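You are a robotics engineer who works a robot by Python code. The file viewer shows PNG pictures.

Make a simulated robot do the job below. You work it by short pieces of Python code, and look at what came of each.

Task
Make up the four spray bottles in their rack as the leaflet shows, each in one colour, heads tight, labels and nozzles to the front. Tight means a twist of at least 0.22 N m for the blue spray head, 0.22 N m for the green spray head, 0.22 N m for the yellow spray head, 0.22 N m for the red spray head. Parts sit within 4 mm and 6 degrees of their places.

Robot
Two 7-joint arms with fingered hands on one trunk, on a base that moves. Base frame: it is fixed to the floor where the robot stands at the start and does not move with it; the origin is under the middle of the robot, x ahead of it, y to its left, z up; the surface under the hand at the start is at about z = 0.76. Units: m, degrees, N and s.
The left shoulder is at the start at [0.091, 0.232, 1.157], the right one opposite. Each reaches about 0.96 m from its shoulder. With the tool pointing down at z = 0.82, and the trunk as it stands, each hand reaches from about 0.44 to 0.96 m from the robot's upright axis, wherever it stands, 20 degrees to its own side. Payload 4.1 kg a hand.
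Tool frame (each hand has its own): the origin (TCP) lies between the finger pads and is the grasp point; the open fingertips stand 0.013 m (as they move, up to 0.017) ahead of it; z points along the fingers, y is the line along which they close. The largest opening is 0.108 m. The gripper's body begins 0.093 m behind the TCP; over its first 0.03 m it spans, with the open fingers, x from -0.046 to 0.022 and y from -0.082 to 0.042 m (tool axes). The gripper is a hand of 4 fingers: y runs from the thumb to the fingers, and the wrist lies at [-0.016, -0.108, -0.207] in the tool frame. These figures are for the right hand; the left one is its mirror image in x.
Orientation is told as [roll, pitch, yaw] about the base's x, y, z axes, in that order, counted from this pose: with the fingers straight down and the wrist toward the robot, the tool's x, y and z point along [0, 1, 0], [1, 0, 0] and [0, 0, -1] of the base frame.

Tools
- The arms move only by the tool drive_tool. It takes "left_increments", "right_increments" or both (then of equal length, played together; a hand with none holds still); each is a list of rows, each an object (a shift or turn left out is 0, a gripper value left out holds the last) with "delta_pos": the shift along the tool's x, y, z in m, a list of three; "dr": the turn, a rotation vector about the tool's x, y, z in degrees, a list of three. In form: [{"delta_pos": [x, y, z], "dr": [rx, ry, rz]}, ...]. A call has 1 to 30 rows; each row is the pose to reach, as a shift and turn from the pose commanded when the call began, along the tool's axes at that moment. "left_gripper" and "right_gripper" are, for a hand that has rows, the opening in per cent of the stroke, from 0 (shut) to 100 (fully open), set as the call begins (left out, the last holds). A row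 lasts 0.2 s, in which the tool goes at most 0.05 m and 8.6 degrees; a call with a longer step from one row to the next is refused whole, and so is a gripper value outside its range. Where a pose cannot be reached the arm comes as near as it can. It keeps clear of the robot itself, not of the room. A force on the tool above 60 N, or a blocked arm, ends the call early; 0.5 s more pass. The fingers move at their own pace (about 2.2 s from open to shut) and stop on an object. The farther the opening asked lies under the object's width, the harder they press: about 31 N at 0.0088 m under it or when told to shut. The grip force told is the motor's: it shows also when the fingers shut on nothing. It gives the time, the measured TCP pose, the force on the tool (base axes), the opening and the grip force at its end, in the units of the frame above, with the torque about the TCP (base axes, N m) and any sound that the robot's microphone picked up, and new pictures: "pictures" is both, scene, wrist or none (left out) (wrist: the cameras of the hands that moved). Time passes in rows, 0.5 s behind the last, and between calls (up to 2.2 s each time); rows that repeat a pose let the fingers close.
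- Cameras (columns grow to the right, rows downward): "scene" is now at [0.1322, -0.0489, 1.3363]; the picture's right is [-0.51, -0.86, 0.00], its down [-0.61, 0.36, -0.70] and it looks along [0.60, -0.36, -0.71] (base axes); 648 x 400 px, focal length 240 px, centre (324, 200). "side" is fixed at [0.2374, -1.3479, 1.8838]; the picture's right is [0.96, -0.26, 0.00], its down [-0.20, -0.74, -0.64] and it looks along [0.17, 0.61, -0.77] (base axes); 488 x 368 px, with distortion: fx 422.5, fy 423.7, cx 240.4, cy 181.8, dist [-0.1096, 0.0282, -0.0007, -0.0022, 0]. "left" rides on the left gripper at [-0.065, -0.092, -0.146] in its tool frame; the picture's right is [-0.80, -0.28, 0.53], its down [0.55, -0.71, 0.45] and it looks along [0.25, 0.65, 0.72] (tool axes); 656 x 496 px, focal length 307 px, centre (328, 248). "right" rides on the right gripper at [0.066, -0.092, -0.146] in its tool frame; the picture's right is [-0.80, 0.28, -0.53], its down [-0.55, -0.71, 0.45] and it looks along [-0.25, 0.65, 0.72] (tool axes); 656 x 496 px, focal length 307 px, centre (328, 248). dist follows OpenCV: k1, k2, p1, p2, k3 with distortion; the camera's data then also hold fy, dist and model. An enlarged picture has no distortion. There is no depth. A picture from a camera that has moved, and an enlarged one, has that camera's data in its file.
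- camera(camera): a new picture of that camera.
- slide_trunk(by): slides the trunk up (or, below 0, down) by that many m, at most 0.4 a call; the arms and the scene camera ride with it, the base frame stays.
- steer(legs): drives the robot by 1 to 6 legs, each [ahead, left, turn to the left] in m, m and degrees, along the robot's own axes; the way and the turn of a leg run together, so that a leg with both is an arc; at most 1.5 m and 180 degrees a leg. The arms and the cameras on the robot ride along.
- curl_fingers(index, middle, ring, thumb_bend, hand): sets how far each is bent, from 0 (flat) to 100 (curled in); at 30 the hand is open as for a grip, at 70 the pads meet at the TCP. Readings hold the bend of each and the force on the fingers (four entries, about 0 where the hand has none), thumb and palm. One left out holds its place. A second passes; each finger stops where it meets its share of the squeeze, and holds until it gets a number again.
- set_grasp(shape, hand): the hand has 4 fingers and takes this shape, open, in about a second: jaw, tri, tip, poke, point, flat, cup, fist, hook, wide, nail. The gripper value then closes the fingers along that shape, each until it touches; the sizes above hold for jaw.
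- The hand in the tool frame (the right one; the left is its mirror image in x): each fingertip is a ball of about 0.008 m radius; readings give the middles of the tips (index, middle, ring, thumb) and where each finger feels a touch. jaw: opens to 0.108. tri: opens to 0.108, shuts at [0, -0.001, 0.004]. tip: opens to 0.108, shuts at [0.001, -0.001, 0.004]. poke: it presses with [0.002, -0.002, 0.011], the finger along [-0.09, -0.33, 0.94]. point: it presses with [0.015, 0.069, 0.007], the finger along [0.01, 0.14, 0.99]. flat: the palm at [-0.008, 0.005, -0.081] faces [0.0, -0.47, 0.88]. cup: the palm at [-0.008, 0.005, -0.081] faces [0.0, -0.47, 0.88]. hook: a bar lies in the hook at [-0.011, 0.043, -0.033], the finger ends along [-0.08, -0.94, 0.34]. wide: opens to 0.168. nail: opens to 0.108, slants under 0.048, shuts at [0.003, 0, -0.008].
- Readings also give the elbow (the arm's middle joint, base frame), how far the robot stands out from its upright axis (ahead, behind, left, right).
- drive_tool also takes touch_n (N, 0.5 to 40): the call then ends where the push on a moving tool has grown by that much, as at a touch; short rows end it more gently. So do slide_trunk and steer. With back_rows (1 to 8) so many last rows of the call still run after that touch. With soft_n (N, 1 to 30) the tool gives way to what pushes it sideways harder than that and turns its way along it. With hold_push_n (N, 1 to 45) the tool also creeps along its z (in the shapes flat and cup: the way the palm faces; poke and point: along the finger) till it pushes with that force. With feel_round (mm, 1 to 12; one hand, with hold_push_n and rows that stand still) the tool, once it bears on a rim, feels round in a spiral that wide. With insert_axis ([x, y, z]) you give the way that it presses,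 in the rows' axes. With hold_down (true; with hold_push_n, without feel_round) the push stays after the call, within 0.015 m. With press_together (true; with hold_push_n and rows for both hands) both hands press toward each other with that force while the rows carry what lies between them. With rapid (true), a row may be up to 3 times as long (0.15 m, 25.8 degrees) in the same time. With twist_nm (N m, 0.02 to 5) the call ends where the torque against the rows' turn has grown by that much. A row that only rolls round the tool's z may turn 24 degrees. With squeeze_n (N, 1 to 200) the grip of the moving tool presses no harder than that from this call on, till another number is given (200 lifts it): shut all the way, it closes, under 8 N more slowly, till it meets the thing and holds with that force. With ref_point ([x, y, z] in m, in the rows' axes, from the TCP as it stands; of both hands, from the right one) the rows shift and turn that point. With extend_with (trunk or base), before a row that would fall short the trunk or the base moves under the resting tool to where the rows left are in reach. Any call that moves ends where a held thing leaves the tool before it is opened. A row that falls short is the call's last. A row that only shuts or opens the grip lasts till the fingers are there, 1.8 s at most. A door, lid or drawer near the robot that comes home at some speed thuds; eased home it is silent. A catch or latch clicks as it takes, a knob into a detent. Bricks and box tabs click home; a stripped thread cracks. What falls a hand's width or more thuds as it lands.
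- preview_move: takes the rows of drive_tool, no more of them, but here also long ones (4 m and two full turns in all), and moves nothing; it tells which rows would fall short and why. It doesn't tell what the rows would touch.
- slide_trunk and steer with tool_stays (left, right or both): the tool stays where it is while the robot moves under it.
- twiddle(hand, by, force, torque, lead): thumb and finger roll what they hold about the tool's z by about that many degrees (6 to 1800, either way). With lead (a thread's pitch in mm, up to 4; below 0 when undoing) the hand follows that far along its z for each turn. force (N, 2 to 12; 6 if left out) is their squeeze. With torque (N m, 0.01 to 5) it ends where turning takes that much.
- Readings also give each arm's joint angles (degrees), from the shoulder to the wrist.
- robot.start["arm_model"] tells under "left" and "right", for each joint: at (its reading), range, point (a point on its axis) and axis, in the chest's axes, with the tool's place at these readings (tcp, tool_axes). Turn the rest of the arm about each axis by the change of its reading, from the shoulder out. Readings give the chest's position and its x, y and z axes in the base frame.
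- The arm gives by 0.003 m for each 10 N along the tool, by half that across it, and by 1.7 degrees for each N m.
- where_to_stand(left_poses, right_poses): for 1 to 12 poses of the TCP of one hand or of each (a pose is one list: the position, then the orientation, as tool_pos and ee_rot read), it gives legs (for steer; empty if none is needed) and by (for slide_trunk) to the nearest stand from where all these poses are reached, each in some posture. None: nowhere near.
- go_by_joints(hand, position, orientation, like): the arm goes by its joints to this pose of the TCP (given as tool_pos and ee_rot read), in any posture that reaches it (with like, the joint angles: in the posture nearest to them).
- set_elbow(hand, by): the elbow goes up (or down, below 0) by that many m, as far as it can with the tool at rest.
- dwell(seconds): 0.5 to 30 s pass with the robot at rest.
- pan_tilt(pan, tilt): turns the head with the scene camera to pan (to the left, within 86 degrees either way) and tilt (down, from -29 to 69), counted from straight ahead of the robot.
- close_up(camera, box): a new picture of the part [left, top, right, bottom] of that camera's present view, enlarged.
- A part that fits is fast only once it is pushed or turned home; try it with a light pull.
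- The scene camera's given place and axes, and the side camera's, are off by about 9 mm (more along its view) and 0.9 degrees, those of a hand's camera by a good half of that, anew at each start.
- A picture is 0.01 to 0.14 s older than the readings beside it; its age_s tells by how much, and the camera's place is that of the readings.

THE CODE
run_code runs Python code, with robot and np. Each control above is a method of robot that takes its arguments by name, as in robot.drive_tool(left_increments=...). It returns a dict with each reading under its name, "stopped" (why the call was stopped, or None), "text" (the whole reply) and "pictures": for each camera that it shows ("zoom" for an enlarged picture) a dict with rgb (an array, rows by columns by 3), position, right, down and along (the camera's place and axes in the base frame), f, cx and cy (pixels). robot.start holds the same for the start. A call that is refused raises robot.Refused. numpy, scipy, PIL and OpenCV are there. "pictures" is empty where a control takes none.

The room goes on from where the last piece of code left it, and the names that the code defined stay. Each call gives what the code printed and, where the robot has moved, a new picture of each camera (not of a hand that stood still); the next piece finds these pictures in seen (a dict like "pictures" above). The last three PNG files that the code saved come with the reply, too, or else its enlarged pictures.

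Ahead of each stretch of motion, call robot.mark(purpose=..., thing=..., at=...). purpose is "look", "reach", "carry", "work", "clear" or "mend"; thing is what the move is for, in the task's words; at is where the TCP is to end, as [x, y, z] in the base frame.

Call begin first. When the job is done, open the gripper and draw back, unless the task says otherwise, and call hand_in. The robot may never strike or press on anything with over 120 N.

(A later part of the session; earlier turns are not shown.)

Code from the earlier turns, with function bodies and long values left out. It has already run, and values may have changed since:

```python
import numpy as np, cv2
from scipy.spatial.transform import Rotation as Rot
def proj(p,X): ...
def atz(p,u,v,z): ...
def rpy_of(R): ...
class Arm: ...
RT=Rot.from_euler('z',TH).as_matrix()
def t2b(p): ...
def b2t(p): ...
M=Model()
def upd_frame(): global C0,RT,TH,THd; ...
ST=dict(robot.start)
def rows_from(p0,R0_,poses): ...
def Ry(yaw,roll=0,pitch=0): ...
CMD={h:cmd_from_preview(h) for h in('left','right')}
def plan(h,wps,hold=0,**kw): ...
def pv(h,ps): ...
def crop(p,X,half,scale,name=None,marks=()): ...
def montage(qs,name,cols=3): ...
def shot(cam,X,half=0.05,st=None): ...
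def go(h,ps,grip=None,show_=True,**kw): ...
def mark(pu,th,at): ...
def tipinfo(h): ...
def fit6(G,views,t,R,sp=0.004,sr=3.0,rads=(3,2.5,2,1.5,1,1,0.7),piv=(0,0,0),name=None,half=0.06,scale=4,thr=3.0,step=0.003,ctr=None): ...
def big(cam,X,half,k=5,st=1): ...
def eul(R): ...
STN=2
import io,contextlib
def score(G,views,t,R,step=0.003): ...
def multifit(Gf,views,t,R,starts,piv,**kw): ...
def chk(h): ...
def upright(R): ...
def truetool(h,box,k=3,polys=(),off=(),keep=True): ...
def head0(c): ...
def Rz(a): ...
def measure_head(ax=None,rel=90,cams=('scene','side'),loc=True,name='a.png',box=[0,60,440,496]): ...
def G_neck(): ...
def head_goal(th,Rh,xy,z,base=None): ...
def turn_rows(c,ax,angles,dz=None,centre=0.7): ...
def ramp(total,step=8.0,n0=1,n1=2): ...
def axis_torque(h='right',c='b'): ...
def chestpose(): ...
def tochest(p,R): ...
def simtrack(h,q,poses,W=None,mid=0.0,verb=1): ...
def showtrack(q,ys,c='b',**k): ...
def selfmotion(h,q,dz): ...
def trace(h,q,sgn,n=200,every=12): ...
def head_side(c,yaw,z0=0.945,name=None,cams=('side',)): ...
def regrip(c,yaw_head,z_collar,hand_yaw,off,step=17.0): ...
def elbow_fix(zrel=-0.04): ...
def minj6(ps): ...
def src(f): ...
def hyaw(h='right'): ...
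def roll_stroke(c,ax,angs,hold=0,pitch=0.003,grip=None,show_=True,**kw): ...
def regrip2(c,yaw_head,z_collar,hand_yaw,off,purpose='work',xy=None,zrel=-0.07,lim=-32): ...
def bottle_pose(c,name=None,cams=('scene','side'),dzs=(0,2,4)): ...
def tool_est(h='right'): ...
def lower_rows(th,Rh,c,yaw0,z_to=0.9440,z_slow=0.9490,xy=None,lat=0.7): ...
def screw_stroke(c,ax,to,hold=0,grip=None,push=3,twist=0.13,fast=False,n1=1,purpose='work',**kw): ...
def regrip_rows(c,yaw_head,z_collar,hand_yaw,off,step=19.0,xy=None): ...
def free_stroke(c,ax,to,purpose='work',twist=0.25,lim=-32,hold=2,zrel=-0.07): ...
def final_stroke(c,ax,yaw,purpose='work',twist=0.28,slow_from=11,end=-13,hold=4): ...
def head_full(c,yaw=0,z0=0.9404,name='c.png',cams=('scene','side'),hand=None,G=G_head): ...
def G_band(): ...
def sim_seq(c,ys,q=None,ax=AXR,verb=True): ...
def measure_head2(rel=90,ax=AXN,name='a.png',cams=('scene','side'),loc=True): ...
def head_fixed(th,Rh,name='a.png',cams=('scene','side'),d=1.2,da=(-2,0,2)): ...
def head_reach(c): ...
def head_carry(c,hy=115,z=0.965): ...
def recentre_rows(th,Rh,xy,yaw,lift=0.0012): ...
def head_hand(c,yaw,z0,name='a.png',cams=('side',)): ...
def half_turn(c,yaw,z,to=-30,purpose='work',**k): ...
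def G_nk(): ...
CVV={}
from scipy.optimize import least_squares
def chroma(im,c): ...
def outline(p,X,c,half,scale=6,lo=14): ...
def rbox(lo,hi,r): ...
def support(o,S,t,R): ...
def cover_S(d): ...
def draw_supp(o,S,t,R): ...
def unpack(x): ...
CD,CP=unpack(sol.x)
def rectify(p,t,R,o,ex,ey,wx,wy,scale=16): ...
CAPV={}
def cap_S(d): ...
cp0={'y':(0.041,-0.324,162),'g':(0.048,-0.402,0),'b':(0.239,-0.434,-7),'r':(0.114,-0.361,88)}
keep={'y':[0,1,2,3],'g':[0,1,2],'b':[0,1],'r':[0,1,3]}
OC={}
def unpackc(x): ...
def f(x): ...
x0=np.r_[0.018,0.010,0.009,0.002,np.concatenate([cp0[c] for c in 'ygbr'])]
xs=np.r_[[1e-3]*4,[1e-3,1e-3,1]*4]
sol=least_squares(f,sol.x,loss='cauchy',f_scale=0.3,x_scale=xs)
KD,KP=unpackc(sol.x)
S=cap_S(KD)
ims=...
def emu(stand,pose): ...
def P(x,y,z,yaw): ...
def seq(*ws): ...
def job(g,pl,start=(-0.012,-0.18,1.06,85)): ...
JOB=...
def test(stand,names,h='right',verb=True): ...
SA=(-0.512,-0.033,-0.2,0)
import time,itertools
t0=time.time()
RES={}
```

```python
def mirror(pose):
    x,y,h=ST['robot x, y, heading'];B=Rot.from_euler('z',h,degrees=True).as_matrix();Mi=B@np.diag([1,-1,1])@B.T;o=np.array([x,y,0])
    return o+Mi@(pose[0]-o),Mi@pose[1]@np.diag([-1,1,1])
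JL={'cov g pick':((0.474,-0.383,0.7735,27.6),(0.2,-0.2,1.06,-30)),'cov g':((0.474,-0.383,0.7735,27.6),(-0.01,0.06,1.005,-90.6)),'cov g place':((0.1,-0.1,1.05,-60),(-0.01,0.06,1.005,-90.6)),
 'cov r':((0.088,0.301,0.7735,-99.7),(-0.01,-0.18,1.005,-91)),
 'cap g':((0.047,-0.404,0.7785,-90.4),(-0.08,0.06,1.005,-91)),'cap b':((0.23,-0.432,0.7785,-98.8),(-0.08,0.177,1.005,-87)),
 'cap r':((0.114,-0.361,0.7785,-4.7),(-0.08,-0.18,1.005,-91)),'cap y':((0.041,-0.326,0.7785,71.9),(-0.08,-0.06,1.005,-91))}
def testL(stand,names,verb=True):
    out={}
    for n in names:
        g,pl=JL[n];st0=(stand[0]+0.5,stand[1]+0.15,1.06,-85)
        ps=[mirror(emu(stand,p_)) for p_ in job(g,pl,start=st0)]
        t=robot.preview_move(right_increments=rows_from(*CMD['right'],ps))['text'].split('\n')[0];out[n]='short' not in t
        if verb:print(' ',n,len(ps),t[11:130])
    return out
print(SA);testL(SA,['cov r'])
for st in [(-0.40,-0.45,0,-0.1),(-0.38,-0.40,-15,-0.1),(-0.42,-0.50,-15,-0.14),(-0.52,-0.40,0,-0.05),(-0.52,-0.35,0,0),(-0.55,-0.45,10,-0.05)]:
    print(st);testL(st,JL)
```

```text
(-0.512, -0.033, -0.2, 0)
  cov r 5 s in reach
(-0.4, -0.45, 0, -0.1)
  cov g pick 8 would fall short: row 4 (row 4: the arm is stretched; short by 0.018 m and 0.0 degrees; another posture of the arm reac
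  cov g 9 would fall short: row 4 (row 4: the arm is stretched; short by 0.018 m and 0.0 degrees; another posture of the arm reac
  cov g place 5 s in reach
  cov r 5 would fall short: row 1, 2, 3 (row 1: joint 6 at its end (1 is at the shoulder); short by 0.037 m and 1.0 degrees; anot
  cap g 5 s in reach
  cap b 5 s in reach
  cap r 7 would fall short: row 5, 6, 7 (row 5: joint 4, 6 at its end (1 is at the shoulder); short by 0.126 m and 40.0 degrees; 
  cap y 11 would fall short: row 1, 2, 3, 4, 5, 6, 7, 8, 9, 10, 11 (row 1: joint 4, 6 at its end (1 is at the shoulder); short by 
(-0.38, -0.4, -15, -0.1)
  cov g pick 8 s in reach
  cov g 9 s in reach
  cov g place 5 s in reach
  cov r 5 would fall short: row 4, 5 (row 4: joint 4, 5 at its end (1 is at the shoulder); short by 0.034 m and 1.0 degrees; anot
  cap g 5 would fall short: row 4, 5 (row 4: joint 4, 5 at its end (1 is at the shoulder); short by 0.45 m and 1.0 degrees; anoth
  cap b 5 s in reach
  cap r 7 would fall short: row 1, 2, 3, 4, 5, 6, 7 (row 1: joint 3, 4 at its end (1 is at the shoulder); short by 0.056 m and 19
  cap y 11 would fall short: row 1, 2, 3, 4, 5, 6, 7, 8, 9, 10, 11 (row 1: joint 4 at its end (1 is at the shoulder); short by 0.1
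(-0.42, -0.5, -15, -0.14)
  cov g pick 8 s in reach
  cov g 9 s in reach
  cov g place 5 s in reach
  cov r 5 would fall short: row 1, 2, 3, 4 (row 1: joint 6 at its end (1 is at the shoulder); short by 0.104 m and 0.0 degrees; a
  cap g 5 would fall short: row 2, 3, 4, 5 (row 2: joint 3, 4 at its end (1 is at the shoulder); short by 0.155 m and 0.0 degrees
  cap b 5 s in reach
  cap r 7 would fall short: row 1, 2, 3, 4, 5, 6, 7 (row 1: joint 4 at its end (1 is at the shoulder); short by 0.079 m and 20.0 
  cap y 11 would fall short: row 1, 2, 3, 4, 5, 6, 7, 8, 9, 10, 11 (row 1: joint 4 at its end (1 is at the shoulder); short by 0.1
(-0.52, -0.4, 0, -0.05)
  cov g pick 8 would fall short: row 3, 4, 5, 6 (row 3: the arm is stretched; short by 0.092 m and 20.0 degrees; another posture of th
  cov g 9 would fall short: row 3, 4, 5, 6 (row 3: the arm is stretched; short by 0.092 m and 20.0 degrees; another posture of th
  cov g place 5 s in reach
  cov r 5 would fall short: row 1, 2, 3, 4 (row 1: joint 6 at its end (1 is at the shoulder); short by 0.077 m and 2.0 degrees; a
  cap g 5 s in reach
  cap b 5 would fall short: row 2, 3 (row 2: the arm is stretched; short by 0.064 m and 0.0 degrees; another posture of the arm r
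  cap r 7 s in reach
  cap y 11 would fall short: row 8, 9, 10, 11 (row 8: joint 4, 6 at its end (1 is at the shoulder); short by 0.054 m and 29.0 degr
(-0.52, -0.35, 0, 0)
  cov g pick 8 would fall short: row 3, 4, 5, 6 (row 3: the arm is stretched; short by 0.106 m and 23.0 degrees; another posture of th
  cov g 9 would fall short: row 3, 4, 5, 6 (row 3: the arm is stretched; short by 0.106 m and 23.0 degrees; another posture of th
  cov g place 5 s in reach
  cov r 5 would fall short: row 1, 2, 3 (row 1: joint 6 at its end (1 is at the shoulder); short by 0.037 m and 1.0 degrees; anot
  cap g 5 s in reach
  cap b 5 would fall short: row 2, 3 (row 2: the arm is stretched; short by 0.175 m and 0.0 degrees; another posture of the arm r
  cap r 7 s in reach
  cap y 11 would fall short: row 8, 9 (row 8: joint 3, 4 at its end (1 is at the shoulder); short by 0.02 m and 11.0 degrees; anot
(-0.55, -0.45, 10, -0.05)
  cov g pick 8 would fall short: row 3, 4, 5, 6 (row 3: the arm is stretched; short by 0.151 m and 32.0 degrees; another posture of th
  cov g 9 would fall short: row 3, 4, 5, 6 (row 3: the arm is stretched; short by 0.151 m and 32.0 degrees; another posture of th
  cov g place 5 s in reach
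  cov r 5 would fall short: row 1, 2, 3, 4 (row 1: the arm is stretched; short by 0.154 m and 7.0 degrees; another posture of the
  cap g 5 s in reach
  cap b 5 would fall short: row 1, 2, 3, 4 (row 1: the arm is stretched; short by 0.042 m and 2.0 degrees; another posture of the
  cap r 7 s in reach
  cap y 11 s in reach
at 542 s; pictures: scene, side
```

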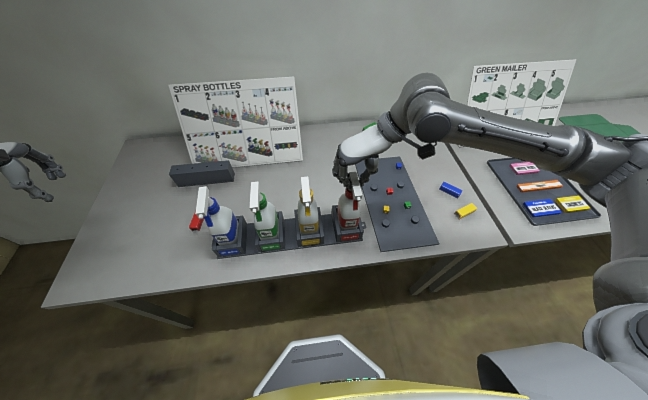

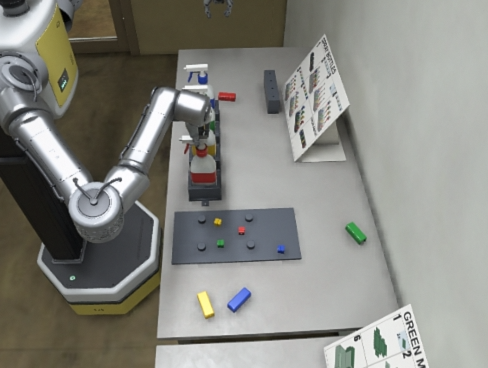

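```python
CB=dict(L=0.0710,W=0.0266,wall=0.0035,back=0.0048,hw=0.0165,H=0.0218,rr=0.0026)
def G_cover():
    G=Model();fr=G.frame(0,0,0,0);c=CB;L_,W_=c['L']/2,c['W']/2
    G.box('top.t',fr,[-L_,-W_,c['hw']],[L_,W_,c['H']],c['rr'])
    G.box('wl.a',fr,[-L_,W_-c['wall'],0],[L_,W_,c['hw']],0.0005,skipbottom=False)
    G.box('wr.a',fr,[-L_,-W_,0],[L_,-W_+c['wall'],c['hw']],0.0005,skipbottom=False)
    G.box('bk.a',fr,[L_-c['back'],-W_,0],[L_,W_,c['hw']],0.0005,skipbottom=False)
    return G
for c,vs in(('y',CVV['y']+[M.cam('right1'),M.cam('right32')]),('b',CVV['b']+[M.cam('right1')])):
    t,R=fit6(G_cover(),[dict(v) for v in vs],*CP[c],sp=0.002,sr=2,rads=(2,1.5,1,1,0.7),name='a.png' if c=='y' else 'b.png',half=0.05,scale=5,ctr=(0,0,0.01));print(b2t(t),eul(R))
HEAD={}
for c,y0 in zip('bgy',(3,-1,-1)):HEAD[c]=head_full(c,y0,name=None)
```

```text
fit n [67, 57, 37, 69] med 0.54 shift mm [-0.  -0.  -1.5] rot [-0.9 -0.1  0.2] sd [0.1 0.1 0.2] [0.5 0.4 0.1]
[ 0.002  -0.5962  0.7585] [ -0.19  -0.91 -71.37]
 fit n [57, 62, 65] med 0.71 shift mm [ 0.1  0.1 -1.7] rot [-0.6 -0.3 -0.2] sd [0.2 0.1 0.2] [0.6 0.6 0.2]
[ 0.0961 -0.5856  0.7583] [   0.62   -0.21 -135.47]
head b [0.0004 0.1807 0.9397] [ 0.23 -0.09  3.23]
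head g [0.     0.0605 0.9397] [ 0.18 -0.29 -0.66]
head y [ 0.0001 -0.0599  0.94  ] [ 0.1  -0.27 -1.26]
at 542 s; pictures: a.png, b.png
```

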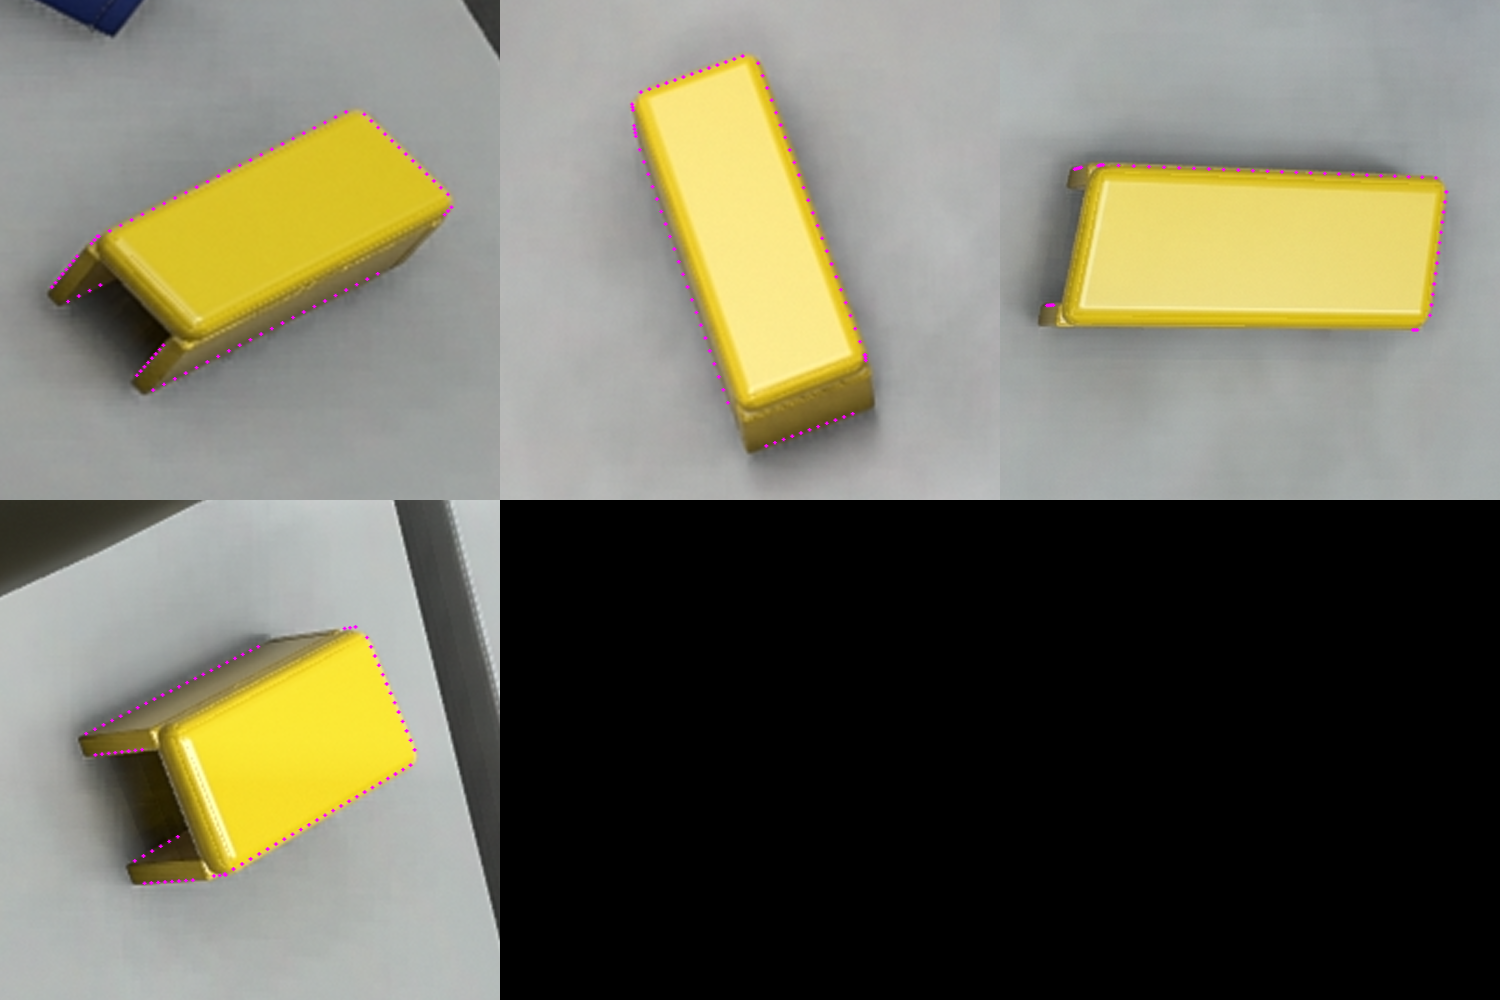

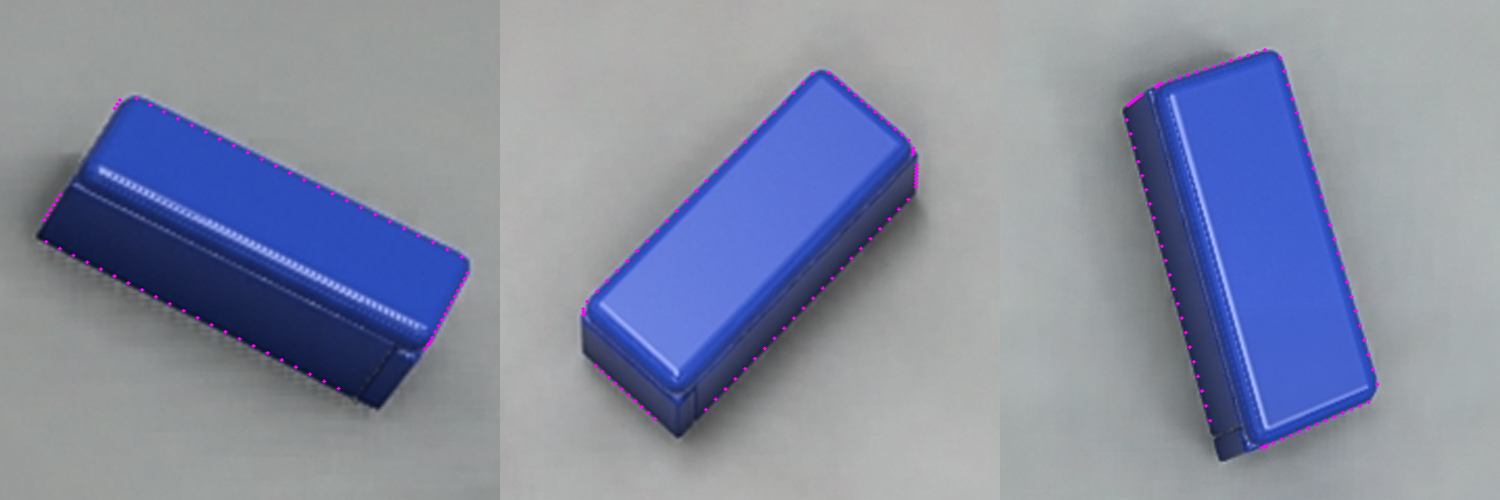

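```python
VS={'y':CVV['y']+[M.cam('right1'),M.cam('right32'),M.cam('scene0')],'b':CVV['b']+[M.cam('right1'),M.cam('scene0')],'g':[CVV['g'][1],M.cam('right32'),M.cam('left1')],'r':[CVV['r'][1],M.cam('scene0'),M.cam('right25'),M.cam('left3')]}
PO={c:(CP[c][0]-[0,0,0.0008],CP[c][1]) for c in CP}
def evalc(**k):
    old=dict(CB);CB.update(k);G=G_cover();s=0;zs=[]
    for c in 'ybgr':
        vs=[dict(v) for v in VS[c]]
        with contextlib.redirect_stdout(io.StringIO()):t,R=fit6(G,vs,*PO[c],sp=0.002,sr=(0.2,0.2,2),rads=(1.5,1,0.7))
        s+=score(G,vs,t,R);zs.append(round((t[2]-0.76)*1e3,1))
    CB.update(old);print(k,round(s),zs)
for H_ in(0.0200,0.0205,0.021,0.0218):
    for rr in(0.0015,0.002,0.0026):evalc(H=H_,rr=rr,hw=H_-0.0052)
```

```text
{'H': 0.02, 'rr': 0.0015, 'hw': 0.0148} 523 [np.float64(-0.4), np.float64(-0.8), np.float64(-0.6), np.float64(-0.0)]
{'H': 0.02, 'rr': 0.002, 'hw': 0.0148} 509 [np.float64(-0.1), np.float64(-0.1), np.float64(-0.1), np.float64(0.3)]
{'H': 0.02, 'rr': 0.0026, 'hw': 0.0148} 510 [np.float64(0.4), np.float64(0.6), np.float64(0.4), np.float64(0.8)]
{'H': 0.0205, 'rr': 0.0015, 'hw': 0.015300000000000001} 612 [np.float64(-0.8), np.float64(-1.4), np.float64(-1.0), np.float64(-0.5)]
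{'H': 0.0205, 'rr': 0.002, 'hw': 0.015300000000000001} 580 [np.float64(-0.5), np.float64(-0.8), np.float64(-0.7), np.float64(-0.2)]
{'H': 0.0205, 'rr': 0.0026, 'hw': 0.015300000000000001} 562 [np.float64(-0.1), np.float64(-0.1), np.float64(-0.3), np.float64(0.1)]
{'H': 0.021, 'rr': 0.0015, 'hw': 0.0158} 673 [np.float64(-1.3), np.float64(-1.7), np.float64(-1.3), np.float64(-1.1)]
{'H': 0.021, 'rr': 0.002, 'hw': 0.0158} 631 [np.float64(-1.0), np.float64(-1.4), np.float64(-1.1), np.float64(-0.8)]
{'H': 0.021, 'rr': 0.0026, 'hw': 0.0158} 595 [np.float64(-0.6), np.float64(-0.8), np.float64(-0.8), np.float64(-0.4)]
{'H': 0.0218, 'rr': 0.0015, 'hw': 0.0166} 738 [np.float64(-1.9), np.float64(-2.0), np.float64(-1.8), np.float64(-1.8)]
{'H': 0.0218, 'rr': 0.002, 'hw': 0.0166} 728 [np.float64(-1.7), np.float64(-1.9), np.float64(-1.6), np.float64(-1.6)]
{'H': 0.0218, 'rr': 0.0026, 'hw': 0.0166} 685 [np.float64(-1.3), np.float64(-1.6), np.float64(-1.4), np.float64(-1.2)]
at 542 s; pictures: none, as the robot has not moved
```

```python
PO={c:(CP[c][0]-[0,0,0.0018],CP[c][1]) for c in CP}
for H_ in(0.0218,0.0224,0.023):
    for rr in(0.001,0.0015,0.002,0.0026):evalc(H=H_,rr=rr,hw=H_-0.005)
CB.update(H=0.0222,rr=0.0018,hw=0.0172)
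for W_ in(0.026,0.0266,0.0272):evalc(W=W_)
for L_ in(0.070,0.071,0.072):evalc(L=L_)
print([ (k,round(M[k],4)) for k in M.names if 'z' in k.lower() and not any(s in k for s in('scene','side','right','left'))] if hasattr(M,'names') else [a for a in dir(M) if not a.startswith('_')])
```

```text
{'H': 0.0218, 'rr': 0.001, 'hw': 0.0168} 754 [np.float64(-2.2), np.float64(-2.2), np.float64(-2.1), np.float64(-2.1)]
{'H': 0.0218, 'rr': 0.0015, 'hw': 0.0168} 737 [np.float64(-1.9), np.float64(-2.0), np.float64(-1.9), np.float64(-1.8)]
{'H': 0.0218, 'rr': 0.002, 'hw': 0.0168} 729 [np.float64(-1.7), np.float64(-1.9), np.float64(-1.6), np.float64(-1.6)]
{'H': 0.0218, 'rr': 0.0026, 'hw': 0.0168} 685 [np.float64(-1.3), np.float64(-1.6), np.float64(-1.4), np.float64(-1.2)]
{'H': 0.0224, 'rr': 0.001, 'hw': 0.0174} 768 [np.float64(-2.6), np.float64(-2.5), np.float64(-2.5), np.float64(-2.4)]
{'H': 0.0224, 'rr': 0.0015, 'hw': 0.0174} 774 [np.float64(-2.4), np.float64(-2.3), np.float64(-2.3), np.float64(-2.2)]
{'H': 0.0224, 'rr': 0.002, 'hw': 0.0174} 762 [np.float64(-2.1), np.float64(-2.1), np.float64(-2.1), np.float64(-2.0)]
{'H': 0.0224, 'rr': 0.0026, 'hw': 0.0174} 756 [np.float64(-1.8), np.float64(-1.9), np.float64(-1.8), np.float64(-1.8)]
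{'H': 0.023, 'rr': 0.001, 'hw': 0.018} 735 [np.float64(-3.1), np.float64(-2.8), np.float64(-3.0), np.float64(-2.8)]
{'H': 0.023, 'rr': 0.0015, 'hw': 0.018} 766 [np.float64(-2.8), np.float64(-2.6), np.float64(-2.8), np.float64(-2.6)]
{'H': 0.023, 'rr': 0.002, 'hw': 0.018} 783 [np.float64(-2.6), np.float64(-2.4), np.float64(-2.5), np.float64(-2.4)]
{'H': 0.023, 'rr': 0.0026, 'hw': 0.018} 784 [np.float64(-2.3), np.float64(-2.2), np.float64(-2.2), np.float64(-2.2)]
{'W': 0.026} 626 [np.float64(-1.9), np.float64(-2.0), np.float64(-1.9), np.float64(-2.3)]
{'W': 0.0266} 754 [np.float64(-2.1), np.float64(-2.1), np.float64(-2.0), np.float64(-2.0)]
{'W': 0.0272} 735 [np.float64(-2.3), np.float64(-2.1), np.float64(-2.0), np.float64(-2.1)]
{'L': 0.07} 718 [np.float64(-1.8), np.float64(-2.0), np.float64(-2.0), np.float64(-1.8)]
{'L': 0.071} 754 [np.float64(-2.1), np.float64(-2.1), np.float64(-2.0), np.float64(-2.0)]
{'L': 0.072} 677 [np.float64(-2.2), np.float64(-2.2), np.float64(-2.3), np.float64(-2.4)]
[('zT', np.float64(0.7601)), ('R_z', np.float64(0.8193)), ('R_zf', np.float64(0.7676)), ('T_z', np.float64(0.765)), ('H_z', np.float64(0.8273)), ('B_zM', np.float64(0.1878)), ('B_lz0', np.float64(0.0722)), ('B_lz1', np.float64(0.1026)), ('B_bz0', np.float64(0.0643)), ('B_bz1', np.float64(0.1119)), ('D_z1', np.float64(0.0685)), ('D_z0', np.float64(0.0528)), ('LTRZ', np.float64(1.0229)), ('LTLZ', np.float64(1.0233)), ('LBRZ', np.float64(0.763)), ('X34Z', np.float64(0.8839)), ('X23Z', np.float64(0.8841)), ('U_z', np.float64(0.9335)), ('D_cz', np.float64(0.0284)), ('D_pz', np.float64(0.0615))]
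at 542 s; pictures: none, as the robot has not moved
```

```python
CB.update(H=0.0228,rr=0.0022,hw=0.0178,W=0.0268,L=0.0708)
for c in 'ybgr':
    t,R=fit6(G_cover(),[dict(v) for v in VS[c]],*PO[c],sp=0.002,sr=(0.1,0.1,2),rads=(1.5,1,0.7));CP[c]=(t,upright(R));print(c,b2t(t),eul(R))
def cover_grasp(c,h='right'):
    t,R=CP[c];psi=eul(R)[2];s=1 if h=='right' else -1
    return (t*[1,1,0]+[0,0,0.7735]+R@[-0.004,0.0015*s,0],Ry(psi+90*s))
tg=cover_grasp('y');p0,R0_=CMD['right']
wps=[(p0*[1,1,0]+[0,0,1.05],R0_),(t2b([0,-0.45,1.02]),Ry(40)),(tg[0]+[0,0,0.11],tg[1]),tg]
ps=[CMD['right']]*2+plan('right',wps,blend=[0.02,0.12,0.06,0],ease=3.5);assert pv('right',ps)
o=simtrack('right',np.radians(ST['right_joint angles']),ps)
for x,p_ in list(zip(o,ps))[2::3]+[(o[-1],ps[-1])]:print(b2t(p_[0]),x[0].round(),'%.3f'%x[1],x[2].round(2))
```

```text
fit n [67, 56, 40, 69, 57] med 0.52 shift mm [-0.1  0.  -0.6] rot [-0.  -0.   0.1] sd [0.1 0.1 0.1] [0.1 0.1 0.1]
y [ 0.0019 -0.5962  0.7576] [  0.01  -0.03 -71.5 ]
 fit n [57, 62, 65, 64] med 0.28 shift mm [ 0.1  0.2 -0.5] rot [-0.  -0.  -0.2] sd [0.1 0.1 0.1] [0.1 0.1 0.2]
b [ 0.096  -0.5855  0.7577] [   0.01   -0.01 -135.49]
 fit n [64, 63, 63] med 0.58 shift mm [ 0.1  0.  -0.4] rot [ 0.  -0.   0.3] sd [0.2 0.1 0.2] [0.1 0.1 0.2]
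g [ 0.474  -0.3827  0.7578] [ -0.    -0.   117.94]
 fit n [61, 66, 62, 39] med 0.47 shift mm [-0.  -0.1 -0.4] rot [ 0.  -0.   0.1] sd [0.1 0.1 0.2] [0.1 0.1 0.1]
r [0.0879 0.3013 0.7578] [ 0.01 -0.02 -9.65]
19 rows: every row is in reach
[-0.0116 -0.1776  1.0127] [ 50.  62. -48. 129.  90. -63. -16.] 0.000 [ 0.32 -0.53 -0.08]
[-0.0078 -0.2661  1.0403] [ 44.  76. -41. 131.  92. -58. -10.] 0.000 [ 0.25 -0.58 -0.03]
[-0.0023 -0.3992  1.0199] [ 30.  92. -38. 128.  91. -43.  -6.] 0.000 [ 0.16 -0.61  0.03]
[ 0.001  -0.5166  0.9558] [ 18.  96. -41. 118.  84. -29.   1.] 0.000 [ 0.12 -0.62  0.03]
[ 0.0021 -0.5905  0.8475] [ 12.  86. -45. 103.  74. -22.   6.] 0.000 [ 0.13 -0.62 -0.04]
[ 0.0021 -0.5919  0.7751] [ 12.  78. -48.  95.  71. -19.   2.] 0.000 [ 0.14 -0.6  -0.09]
[ 0.0021 -0.5919  0.7735] [ 12.  78. -48.  95.  71. -19.   2.] 0.000 [ 0.14 -0.6  -0.09]
at 542 s; pictures: scene, side
```

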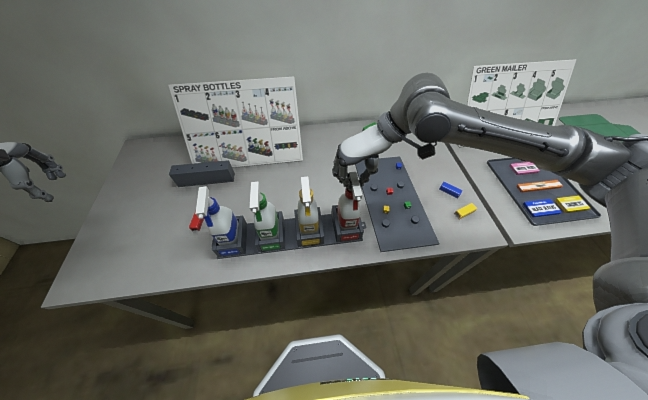

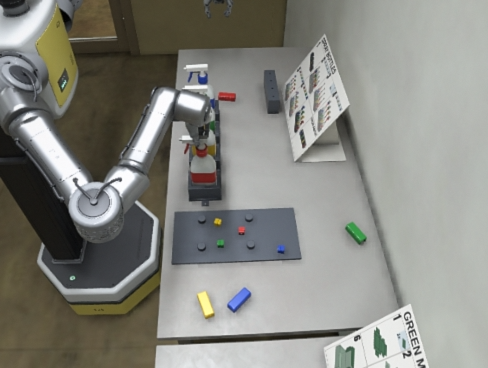

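```python
def simjob(ws,dz=0,q=None,verb=True,h='right'):
    ps=[(p_[0]-[0,0,dz],p_[1]) for p_ in ws];o=simtrack(h,np.radians(ST[h+'_joint angles'] if q is None else q),ps)
    for x,p_ in zip(o,ws):
        if verb:print('  ',b2t(p_[0]).round(3),round(rpy_of(RT.T@p_[1])[2]),x[0].round(),'%.3f'%x[1],x[2].round(2))
    return o
gy,gb=cover_grasp('y'),cover_grasp('b');up=lambda p_,d:(p_[0]+[0,0,d],p_[1])
for dz in(0,-0.08):
    print(dz)
    simjob([P(-0.012,-0.18,1.05,85),P(0.0,-0.33,1.04,25),up(gy,0.1),gy,up(gy,0.1),P(0,-0.33,1.05,40),P(-0.014,-0.06,1.05,89),P(-0.014,-0.06,1.005,89),P(-0.014,-0.06,1.05,89),P(0.03,-0.33,1.05,10),up(gb,0.1),gb,up(gb,0.1),P(0.03,-0.33,1.05,10),P(0,-0.06,1.06,55),P(-0.014,0.18,1.05,93),P(-0.014,0.18,1.005,93)],dz)
```

```text
0
   [-0.012 -0.18   1.05 ] 85 [ 53.  64. -45. 129.  94. -64. -14.] 0.000 [ 0.32 -0.53 -0.05]
   [ 0.   -0.33  1.04] 25 [ 31.  82. -38. 139.  56. -59.  44.] 0.000 [ 0.19 -0.6  -0.03]
   [ 0.002 -0.592  0.873] 18 [ 14.  90. -45. 105.  76. -22.   6.] 0.000 [ 0.12 -0.62 -0.01]
   [ 0.002 -0.592  0.773] 18 [ 13.  78. -49.  95.  71. -19.   2.] 0.000 [ 0.14 -0.6  -0.09]
   [ 0.002 -0.592  0.873] 18 [ 14.  90. -45. 105.  76. -22.   6.] 0.000 [ 0.12 -0.62 -0.01]
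   [ 0.   -0.33  1.05] 40 [ 36.  86. -39. 136.  72. -52.  23.] 0.000 [ 0.19 -0.6   0.  ]
   [-0.014 -0.06   1.05 ] 89 [ 62.  48. -54. 126.  85. -66.  -4.] 0.000 [ 0.4  -0.44 -0.07]
   [-0.014 -0.06   1.005] 89 [ 58.  47. -57. 125.  80. -64.  -6.] 0.000 [ 0.39 -0.44 -0.1 ]
   [-0.014 -0.06   1.05 ] 89 [ 62.  48. -54. 126.  85. -66.  -4.] 0.000 [ 0.4  -0.44 -0.07]
   [ 0.03 -0.33  1.05] 10 [ 37.  77. -40. 137.  50. -71.  59.] 0.000 [ 0.23 -0.59 -0.05]
   [ 0.1   -0.584  0.873] -45 [ 24.  66. -41.  98.  29. -71.  86.] 0.000 [ 0.21 -0.57 -0.14]
   [ 0.1   -0.584  0.773] -45 [ 22.  58. -45.  85.  21. -61.  88.] 0.000 [ 0.21 -0.54 -0.19]
   [ 0.1   -0.584  0.873] -45 [ 24.  66. -41.  98.  29. -71.  86.] 0.000 [ 0.21 -0.57 -0.14]
   [ 0.03 -0.33  1.05] 10 [ 37.  77. -40. 137.  50. -71.  59.] 0.000 [ 0.23 -0.59 -0.05]
   [-0.   -0.06  1.06] 55 [ 59.  46. -55. 133.  58. -74.  38.] 0.000 [ 0.39 -0.44 -0.09]
   [-0.014  0.18   1.05 ] 93 [ 75.  15. -63. 102.  76. -65.   3.] 0.000 [ 0.46 -0.22 -0.07]
   [-0.014  0.18   1.005] 93 [ 72.  15. -66. 100.  72. -63.   2.] 0.000 [ 0.45 -0.22 -0.1 ]
-0.08
   [-0.012 -0.18   1.05 ] 85 [ 61.  66. -40. 129. 104. -69. -12.] 0.000 [ 0.33 -0.53 -0.01]
   [ 0.   -0.33  1.04] 25 [ 44.  90. -38. 140.  71. -60.  44.] 0.000 [ 0.19 -0.6   0.04]
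   [ 0.002 -0.592  0.873] 18 [ 20. 100. -47. 111.  87. -23.   4.] 0.000 [ 0.12 -0.61  0.06]
   [ 0.002 -0.592  0.773] 18 [ 16.  89. -51. 104.  74. -19.   8.] 0.000 [ 0.13 -0.62 -0.02]
   [ 0.002 -0.592  0.873] 18 [ 20. 100. -47. 111.  87. -23.   4.] 0.000 [ 0.12 -0.61  0.06]
   [ 0.   -0.33  1.05] 40 [ 46.  91. -36. 136.  86. -56.  21.] 0.000 [ 0.19 -0.6   0.05]
   [-0.014 -0.06   1.05 ] 89 [ 69.  50. -48. 126.  94. -70.  -1.] 0.000 [ 0.41 -0.44 -0.02]
   [-0.014 -0.06   1.005] 89 [ 65.  49. -51. 127.  89. -68.  -3.] 0.000 [ 0.4  -0.44 -0.05]
   [-0.014 -0.06   1.05 ] 89 [ 69.  50. -48. 126.  94. -70.  -1.] 0.000 [ 0.41 -0.44 -0.02]
   [ 0.03 -0.33  1.05] 10 [ 50.  83. -41. 138.  64. -72.  60.] 0.000 [ 0.23 -0.59  0.02]
   [ 0.1   -0.584  0.873] -45 [ 32.  77. -47. 105.  39. -73.  89.] 0.000 [ 0.21 -0.59 -0.06]
   [ 0.1   -0.584  0.773] -45 [ 28.  69. -51.  96.  30. -66.  92.] 0.000 [ 0.21 -0.57 -0.12]
   [ 0.1   -0.584  0.873] -45 [ 32.  77. -47. 105.  39. -73.  89.] 0.000 [ 0.21 -0.59 -0.06]
   [ 0.03 -0.33  1.05] 10 [ 50.  83. -41. 138.  64. -72.  60.] 0.000 [ 0.23 -0.59  0.02]
   [-0.   -0.06  1.06] 55 [ 70.  50. -52. 134.  70. -75.  41.] 0.000 [ 0.41 -0.44 -0.02]
   [-0.014  0.18   1.05 ] 93 [ 83.  17. -58. 102.  83. -68.   5.] 0.000 [ 0.47 -0.22 -0.01]
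   [-0.014  0.18   1.005] 93 [ 80.  17. -62. 102.  80. -66.   4.] 0.000 [ 0.47 -0.22 -0.04]
at 542 s; pictures: none, as the robot has not moved
```

```python
tg=cover_grasp('y');p0,R0_=CMD['right']
wps=[(p0*[1,1,0]+[0,0,1.05],R0_),(t2b([0.01,-0.42,1.01]),Ry(30)),(tg[0]+[0,0,0.10],tg[1]),tg]
ps=[CMD['right']]*2+plan('right',wps,blend=[0.02,0.12,0.06,0],ease=3.5);assert pv('right',ps);minj6(ps)
mark('reach','yellow cover',tg[0])
r=go('right',ps,grip=43);chk('right');tipinfo('right')
X=CP['y'][0]+[0,0,0.015]
montage([crop(shot(cam,X,0.06,STN),X,0.06,4) for cam in('scene','side','right')],'a.png',cols=3)
HEAD['r']=head_full('r',-1)
```

```text
20 rows: every row is in reach
 sim: j6 max -20 err 0.0
t=548.5 stopped=None
 right T=[ 0.0009 -0.5927  0.7725] rpy'=[-0.1  0.1 18.5] F=[-0.1, 0.7, 0.7] Tq=[0.02, 0.01, -0.04] w=0.0443 g=0.0 q=[ 11.  78. -47.  95.  69. -19.   4.]
 right joints allow a turn about the tool's z of: [0.0, 0.0]
 err mm [-1.2 -0.8 -1. ] deg [-0.13  0.06 -0.01]
 cam-cmd [-0.4 -0.9 -0.4] [-0.21  0.17  0.25] read-cmd [-1.2 -0.8 -1. ] [-0.13  0.06 -0.01]
 tips [[0.0085, 0.0303, 0.0041], [-0.0102, 0.0312, 0.0042], [-0.0267, 0.0312, -0.0002], [-0.0034, -0.031, 0.0033]] ff [0.0, 0.1, 0.1, 0.0, 0.0, 0.0] bend [53.0, 53.0, 53.0, 54.0]
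head r [-0.0003 -0.1798  0.94  ] [ 0.13 -0.12 -0.83]
at 549 s; pictures: scene, right, side, a.png, c.png
```

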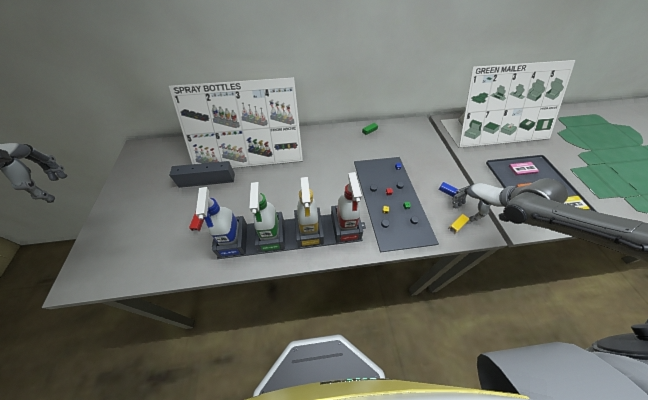

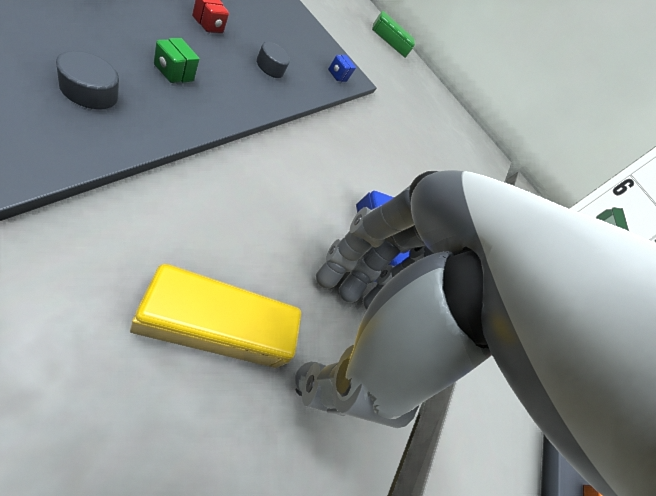

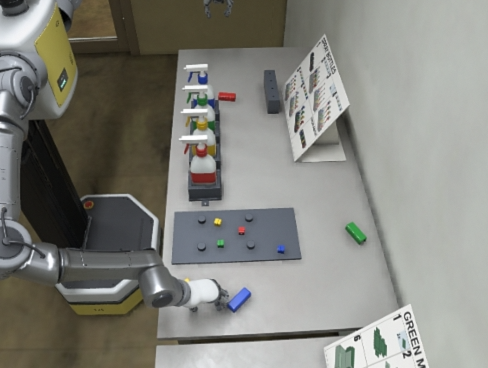

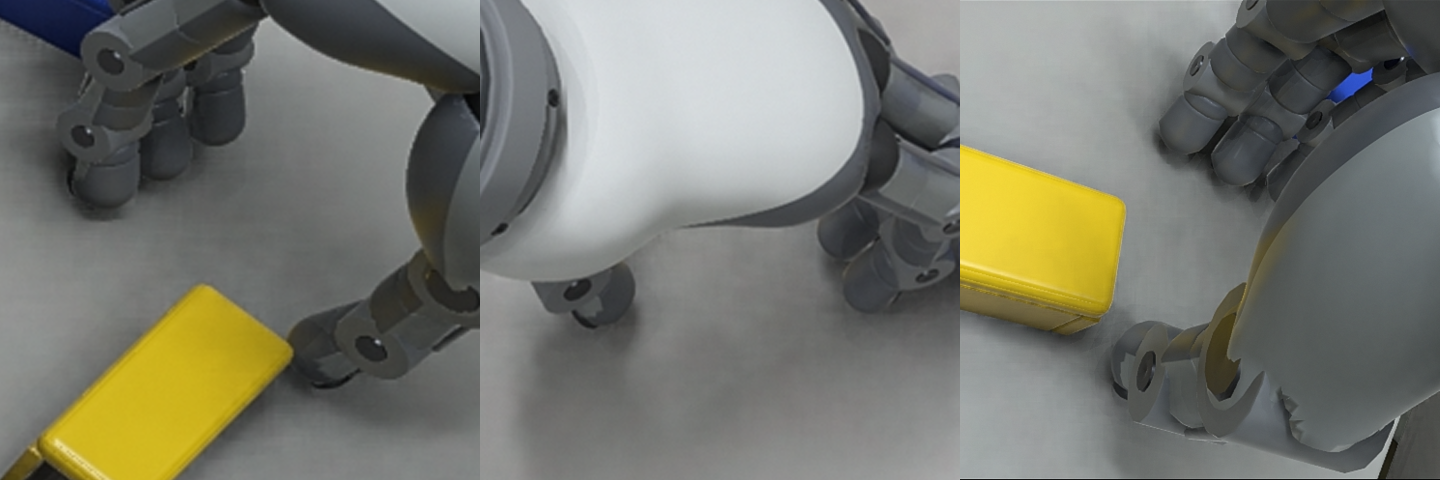

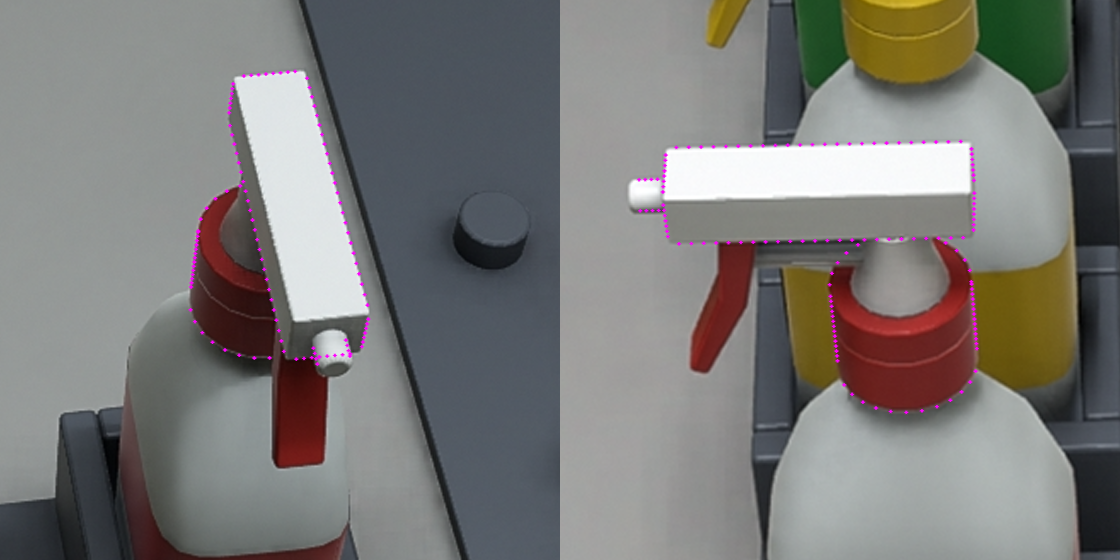

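```python
print(ST['text'][-400:])
pT,RTo,cr_=truetool('right',[0,0,460,420],4);print(b2t(pT))
p=M.fix(seen['scene'],'scene',STN) if False else None
X=atz(cr_,proj(cr_,CP['y'][0]),0.77) if False else None
raw=robot.camera(camera='right')['pictures']['right'];pr=M.fix(raw,'right',STN)
def ground(p,u,v,z):
    d=np.array(p['along'])+np.array(p['right'])*(u-p['cx'])/p['f']+np.array(p['down'])*(v-p['cy'])/p['f'];return np.array(p['position'])+d*(z-p['position'][2])/d[2]
a,b=ground(pr,150,293,0.7805),ground(pr,298,334,0.7805);X=(a+b)/2;X[2]=0.7577;d=b2t(b)-b2t(a);psi=np.degrees(np.arctan2(d[1],d[0]));print(b2t(X),psi)
vs=[dict(cr_),big('scene',X,0.06,6,STN)]
t,R=multifit(G_cover,vs,X,Rz(psi),[(dx,dy,0,0,0,da) for dx in(-2,0,2) for dy in(-2,0,2) for da in(-3,0,3)],piv=(0,0,0),sp=(0.003,0.003,0.0005),sr=(0.3,0.3,4),rads=(3,2,1.5,1,0.7),name='a.png',half=0.055,scale=5,ctr=(0,0,0.01));print(b2t(t),eul(R));CPy_old=CP['y'];CP['y']=(t,upright(R))
vs=[big(cam,CP['b'][0],0.06,6,STN) for cam in('scene','side')]
t,R=fit6(G_cover(),vs,*CP['b'],sp=(0.003,0.003,0.0005),sr=(0.3,0.3,4),rads=(3,2,1.5,1,0.7),name='b.png',half=0.055,scale=5,ctr=(0,0,0.01));print(b2t(t),eul(R))
```

```text
4, 3.5]
right_elbow: [-0.1056, -0.8273, 1.1705]
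right joints allow a turn about the tool's z of: [0.0, 0.0]
trunk travel left (down, up): [-0.772, 0.168]
robot x, y, heading: [-0.1062, -0.2033, -12.7]
stands out: [0.642, 0.289, 0.68, 0.673]
chest position: [-0.0991, -0.2058, 1.2681]
chest axes: [[0.9745, -0.2243, -0.0028], [0.2243, 0.9745, 0.0], [0.0027, -0.0007, 1.0]]
head pan, tilt: [-7.9, 53.9]
 located right33 n 17 off mm [-0.2  0.2  0.1] true-cmd [-0.7 -0.7 -0.7] sd [0.6 0.6 0.7]
[ 0.0014 -0.5926  0.7728]
[-0.041  -0.5535  0.7577] -56.99509297932138
 scores [80, 80, 80, 80, 80, 80, 80, 80, 80, 80, 80, 80, 79, 79, 79, 79, 79, 79, 79, 79, 79, 79, 79, 79, 79, 79, 56]
 fit n [65, 72] med 0.84 shift mm [-0.   0.1  0.2] rot [ 0.4 -0.2 -0. ] sd [0.1 0.1 0.2] [0.3 0.3 0.2]
[-0.0407 -0.5525  0.7584] [  0.77   0.49 -57.74]
 fit n [54, 62] med 0.11 shift mm [ 0.3  0.  -0.1] rot [0.  0.  0.1] sd [0.1 0.1 0.1] [0.3 0.3 0.3]
[ 0.0963 -0.5855  0.7576] [  -0.02   -0.02 -135.43]
at 549 s; pictures: a.png, b.png
```

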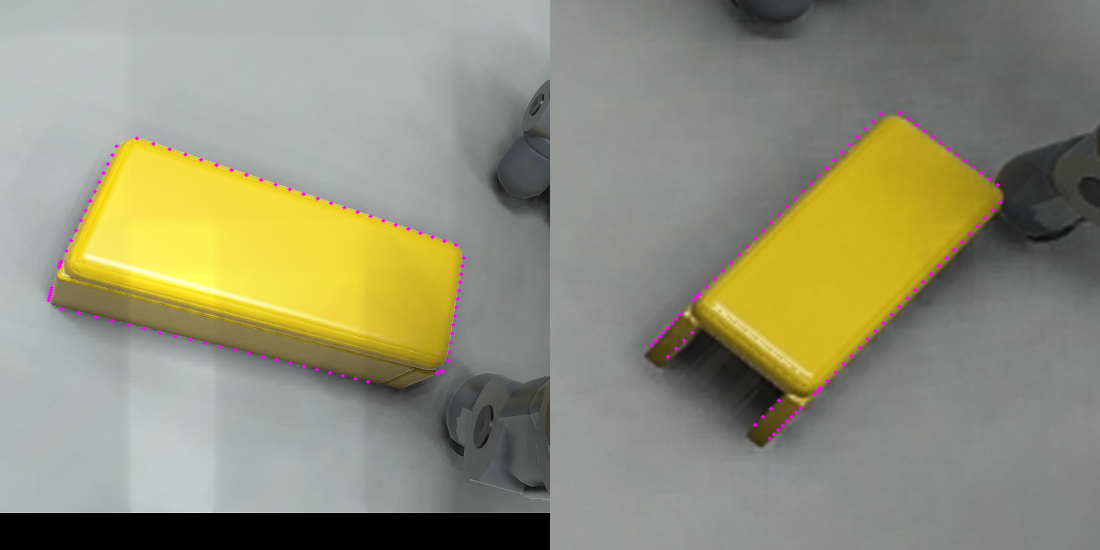

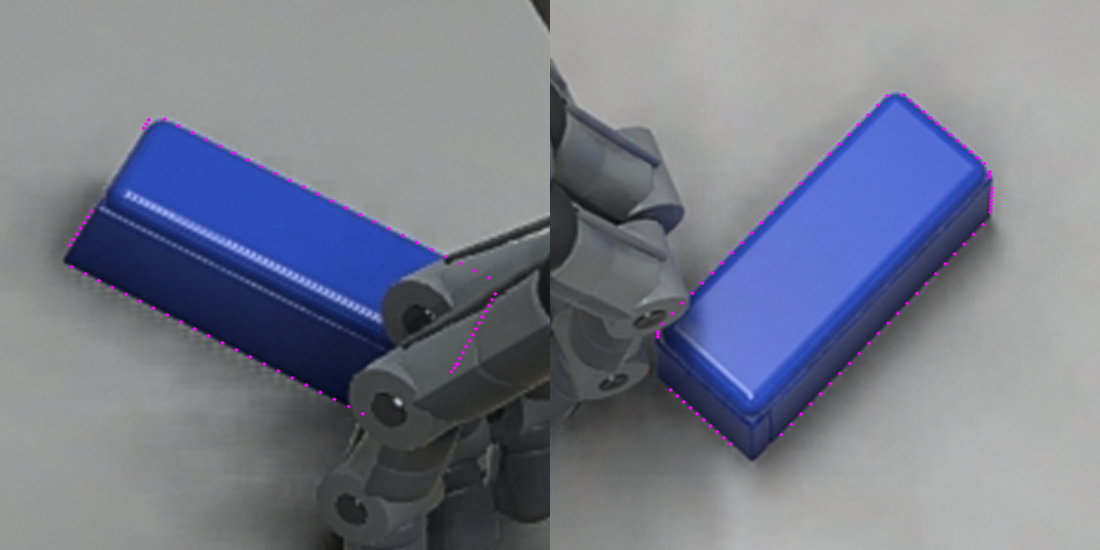

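```python
CP['y']=(CP['y'][0]*[1,1,0]+[0,0,0.7577],CP['y'][1]);gy=cover_grasp('y')
o=simjob([up(CMD['right'],0.04),up(gy,0.04),gy,up(gy,0.1),P(-0.02,-0.4,1.04,45),P(-0.014,-0.06,1.05,89)])
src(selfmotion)
```

```text
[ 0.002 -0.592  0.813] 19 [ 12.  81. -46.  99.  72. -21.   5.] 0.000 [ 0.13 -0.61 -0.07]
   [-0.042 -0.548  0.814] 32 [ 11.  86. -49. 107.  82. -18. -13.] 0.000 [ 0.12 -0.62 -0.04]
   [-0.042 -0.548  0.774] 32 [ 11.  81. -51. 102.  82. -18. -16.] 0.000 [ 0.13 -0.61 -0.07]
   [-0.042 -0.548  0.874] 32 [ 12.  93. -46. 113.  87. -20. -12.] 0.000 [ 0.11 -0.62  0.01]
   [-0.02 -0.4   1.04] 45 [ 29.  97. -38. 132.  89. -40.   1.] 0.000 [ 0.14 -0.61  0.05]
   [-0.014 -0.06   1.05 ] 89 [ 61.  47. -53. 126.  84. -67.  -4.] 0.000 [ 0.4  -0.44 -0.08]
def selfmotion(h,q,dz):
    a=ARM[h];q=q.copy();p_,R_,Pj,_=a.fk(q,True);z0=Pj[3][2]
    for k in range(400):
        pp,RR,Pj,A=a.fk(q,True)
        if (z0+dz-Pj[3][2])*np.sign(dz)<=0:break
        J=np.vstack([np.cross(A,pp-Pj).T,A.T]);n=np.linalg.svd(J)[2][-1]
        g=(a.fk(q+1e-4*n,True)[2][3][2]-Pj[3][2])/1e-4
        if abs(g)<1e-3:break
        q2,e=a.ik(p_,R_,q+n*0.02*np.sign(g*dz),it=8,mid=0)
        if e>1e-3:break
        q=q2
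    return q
at 549 s; pictures: none, as the robot has not moved
```

```python
ps=plan('right',[up(CMD['right'],0.04),up(gy,0.04),gy],vmax=0.014,blend=0.012,ease=3);assert pv('right',ps)
mark('mend','yellow cover',gy[0])
r=go('right',ps,touch_n=6);chk('right')
X=CP['y'][0]+[0,0,0.015]
montage([crop(shot(cam,X,0.06,STN),X,0.06,4) for cam in('scene','right')],'a.png',cols=3)
```

```text
13 rows: every row is in reach
t=554.3 stopped=None
 right T=[-0.0412 -0.5493  0.7737] rpy'=[-0.1  0.  32.6] F=[0.3, -0.8, 0.4] Tq=[-0.01, 0.03, 0.01] w=0.0443 g=0.2 q=[ 10.  82. -50. 103.  81. -17. -15.]
 right joints allow a turn about the tool's z of: [0.0, 0.0]
 err mm [ 0.3 -1.1  0.2] deg [-0.08 -0.05  0.33]
 cam-cmd [-0.3 -1.3 -0.6] [-0.04  0.21  0.36] read-cmd [ 0.3 -1.1  0.2] [-0.08 -0.05  0.33]
at 554 s; pictures: scene, right, side, a.png
```

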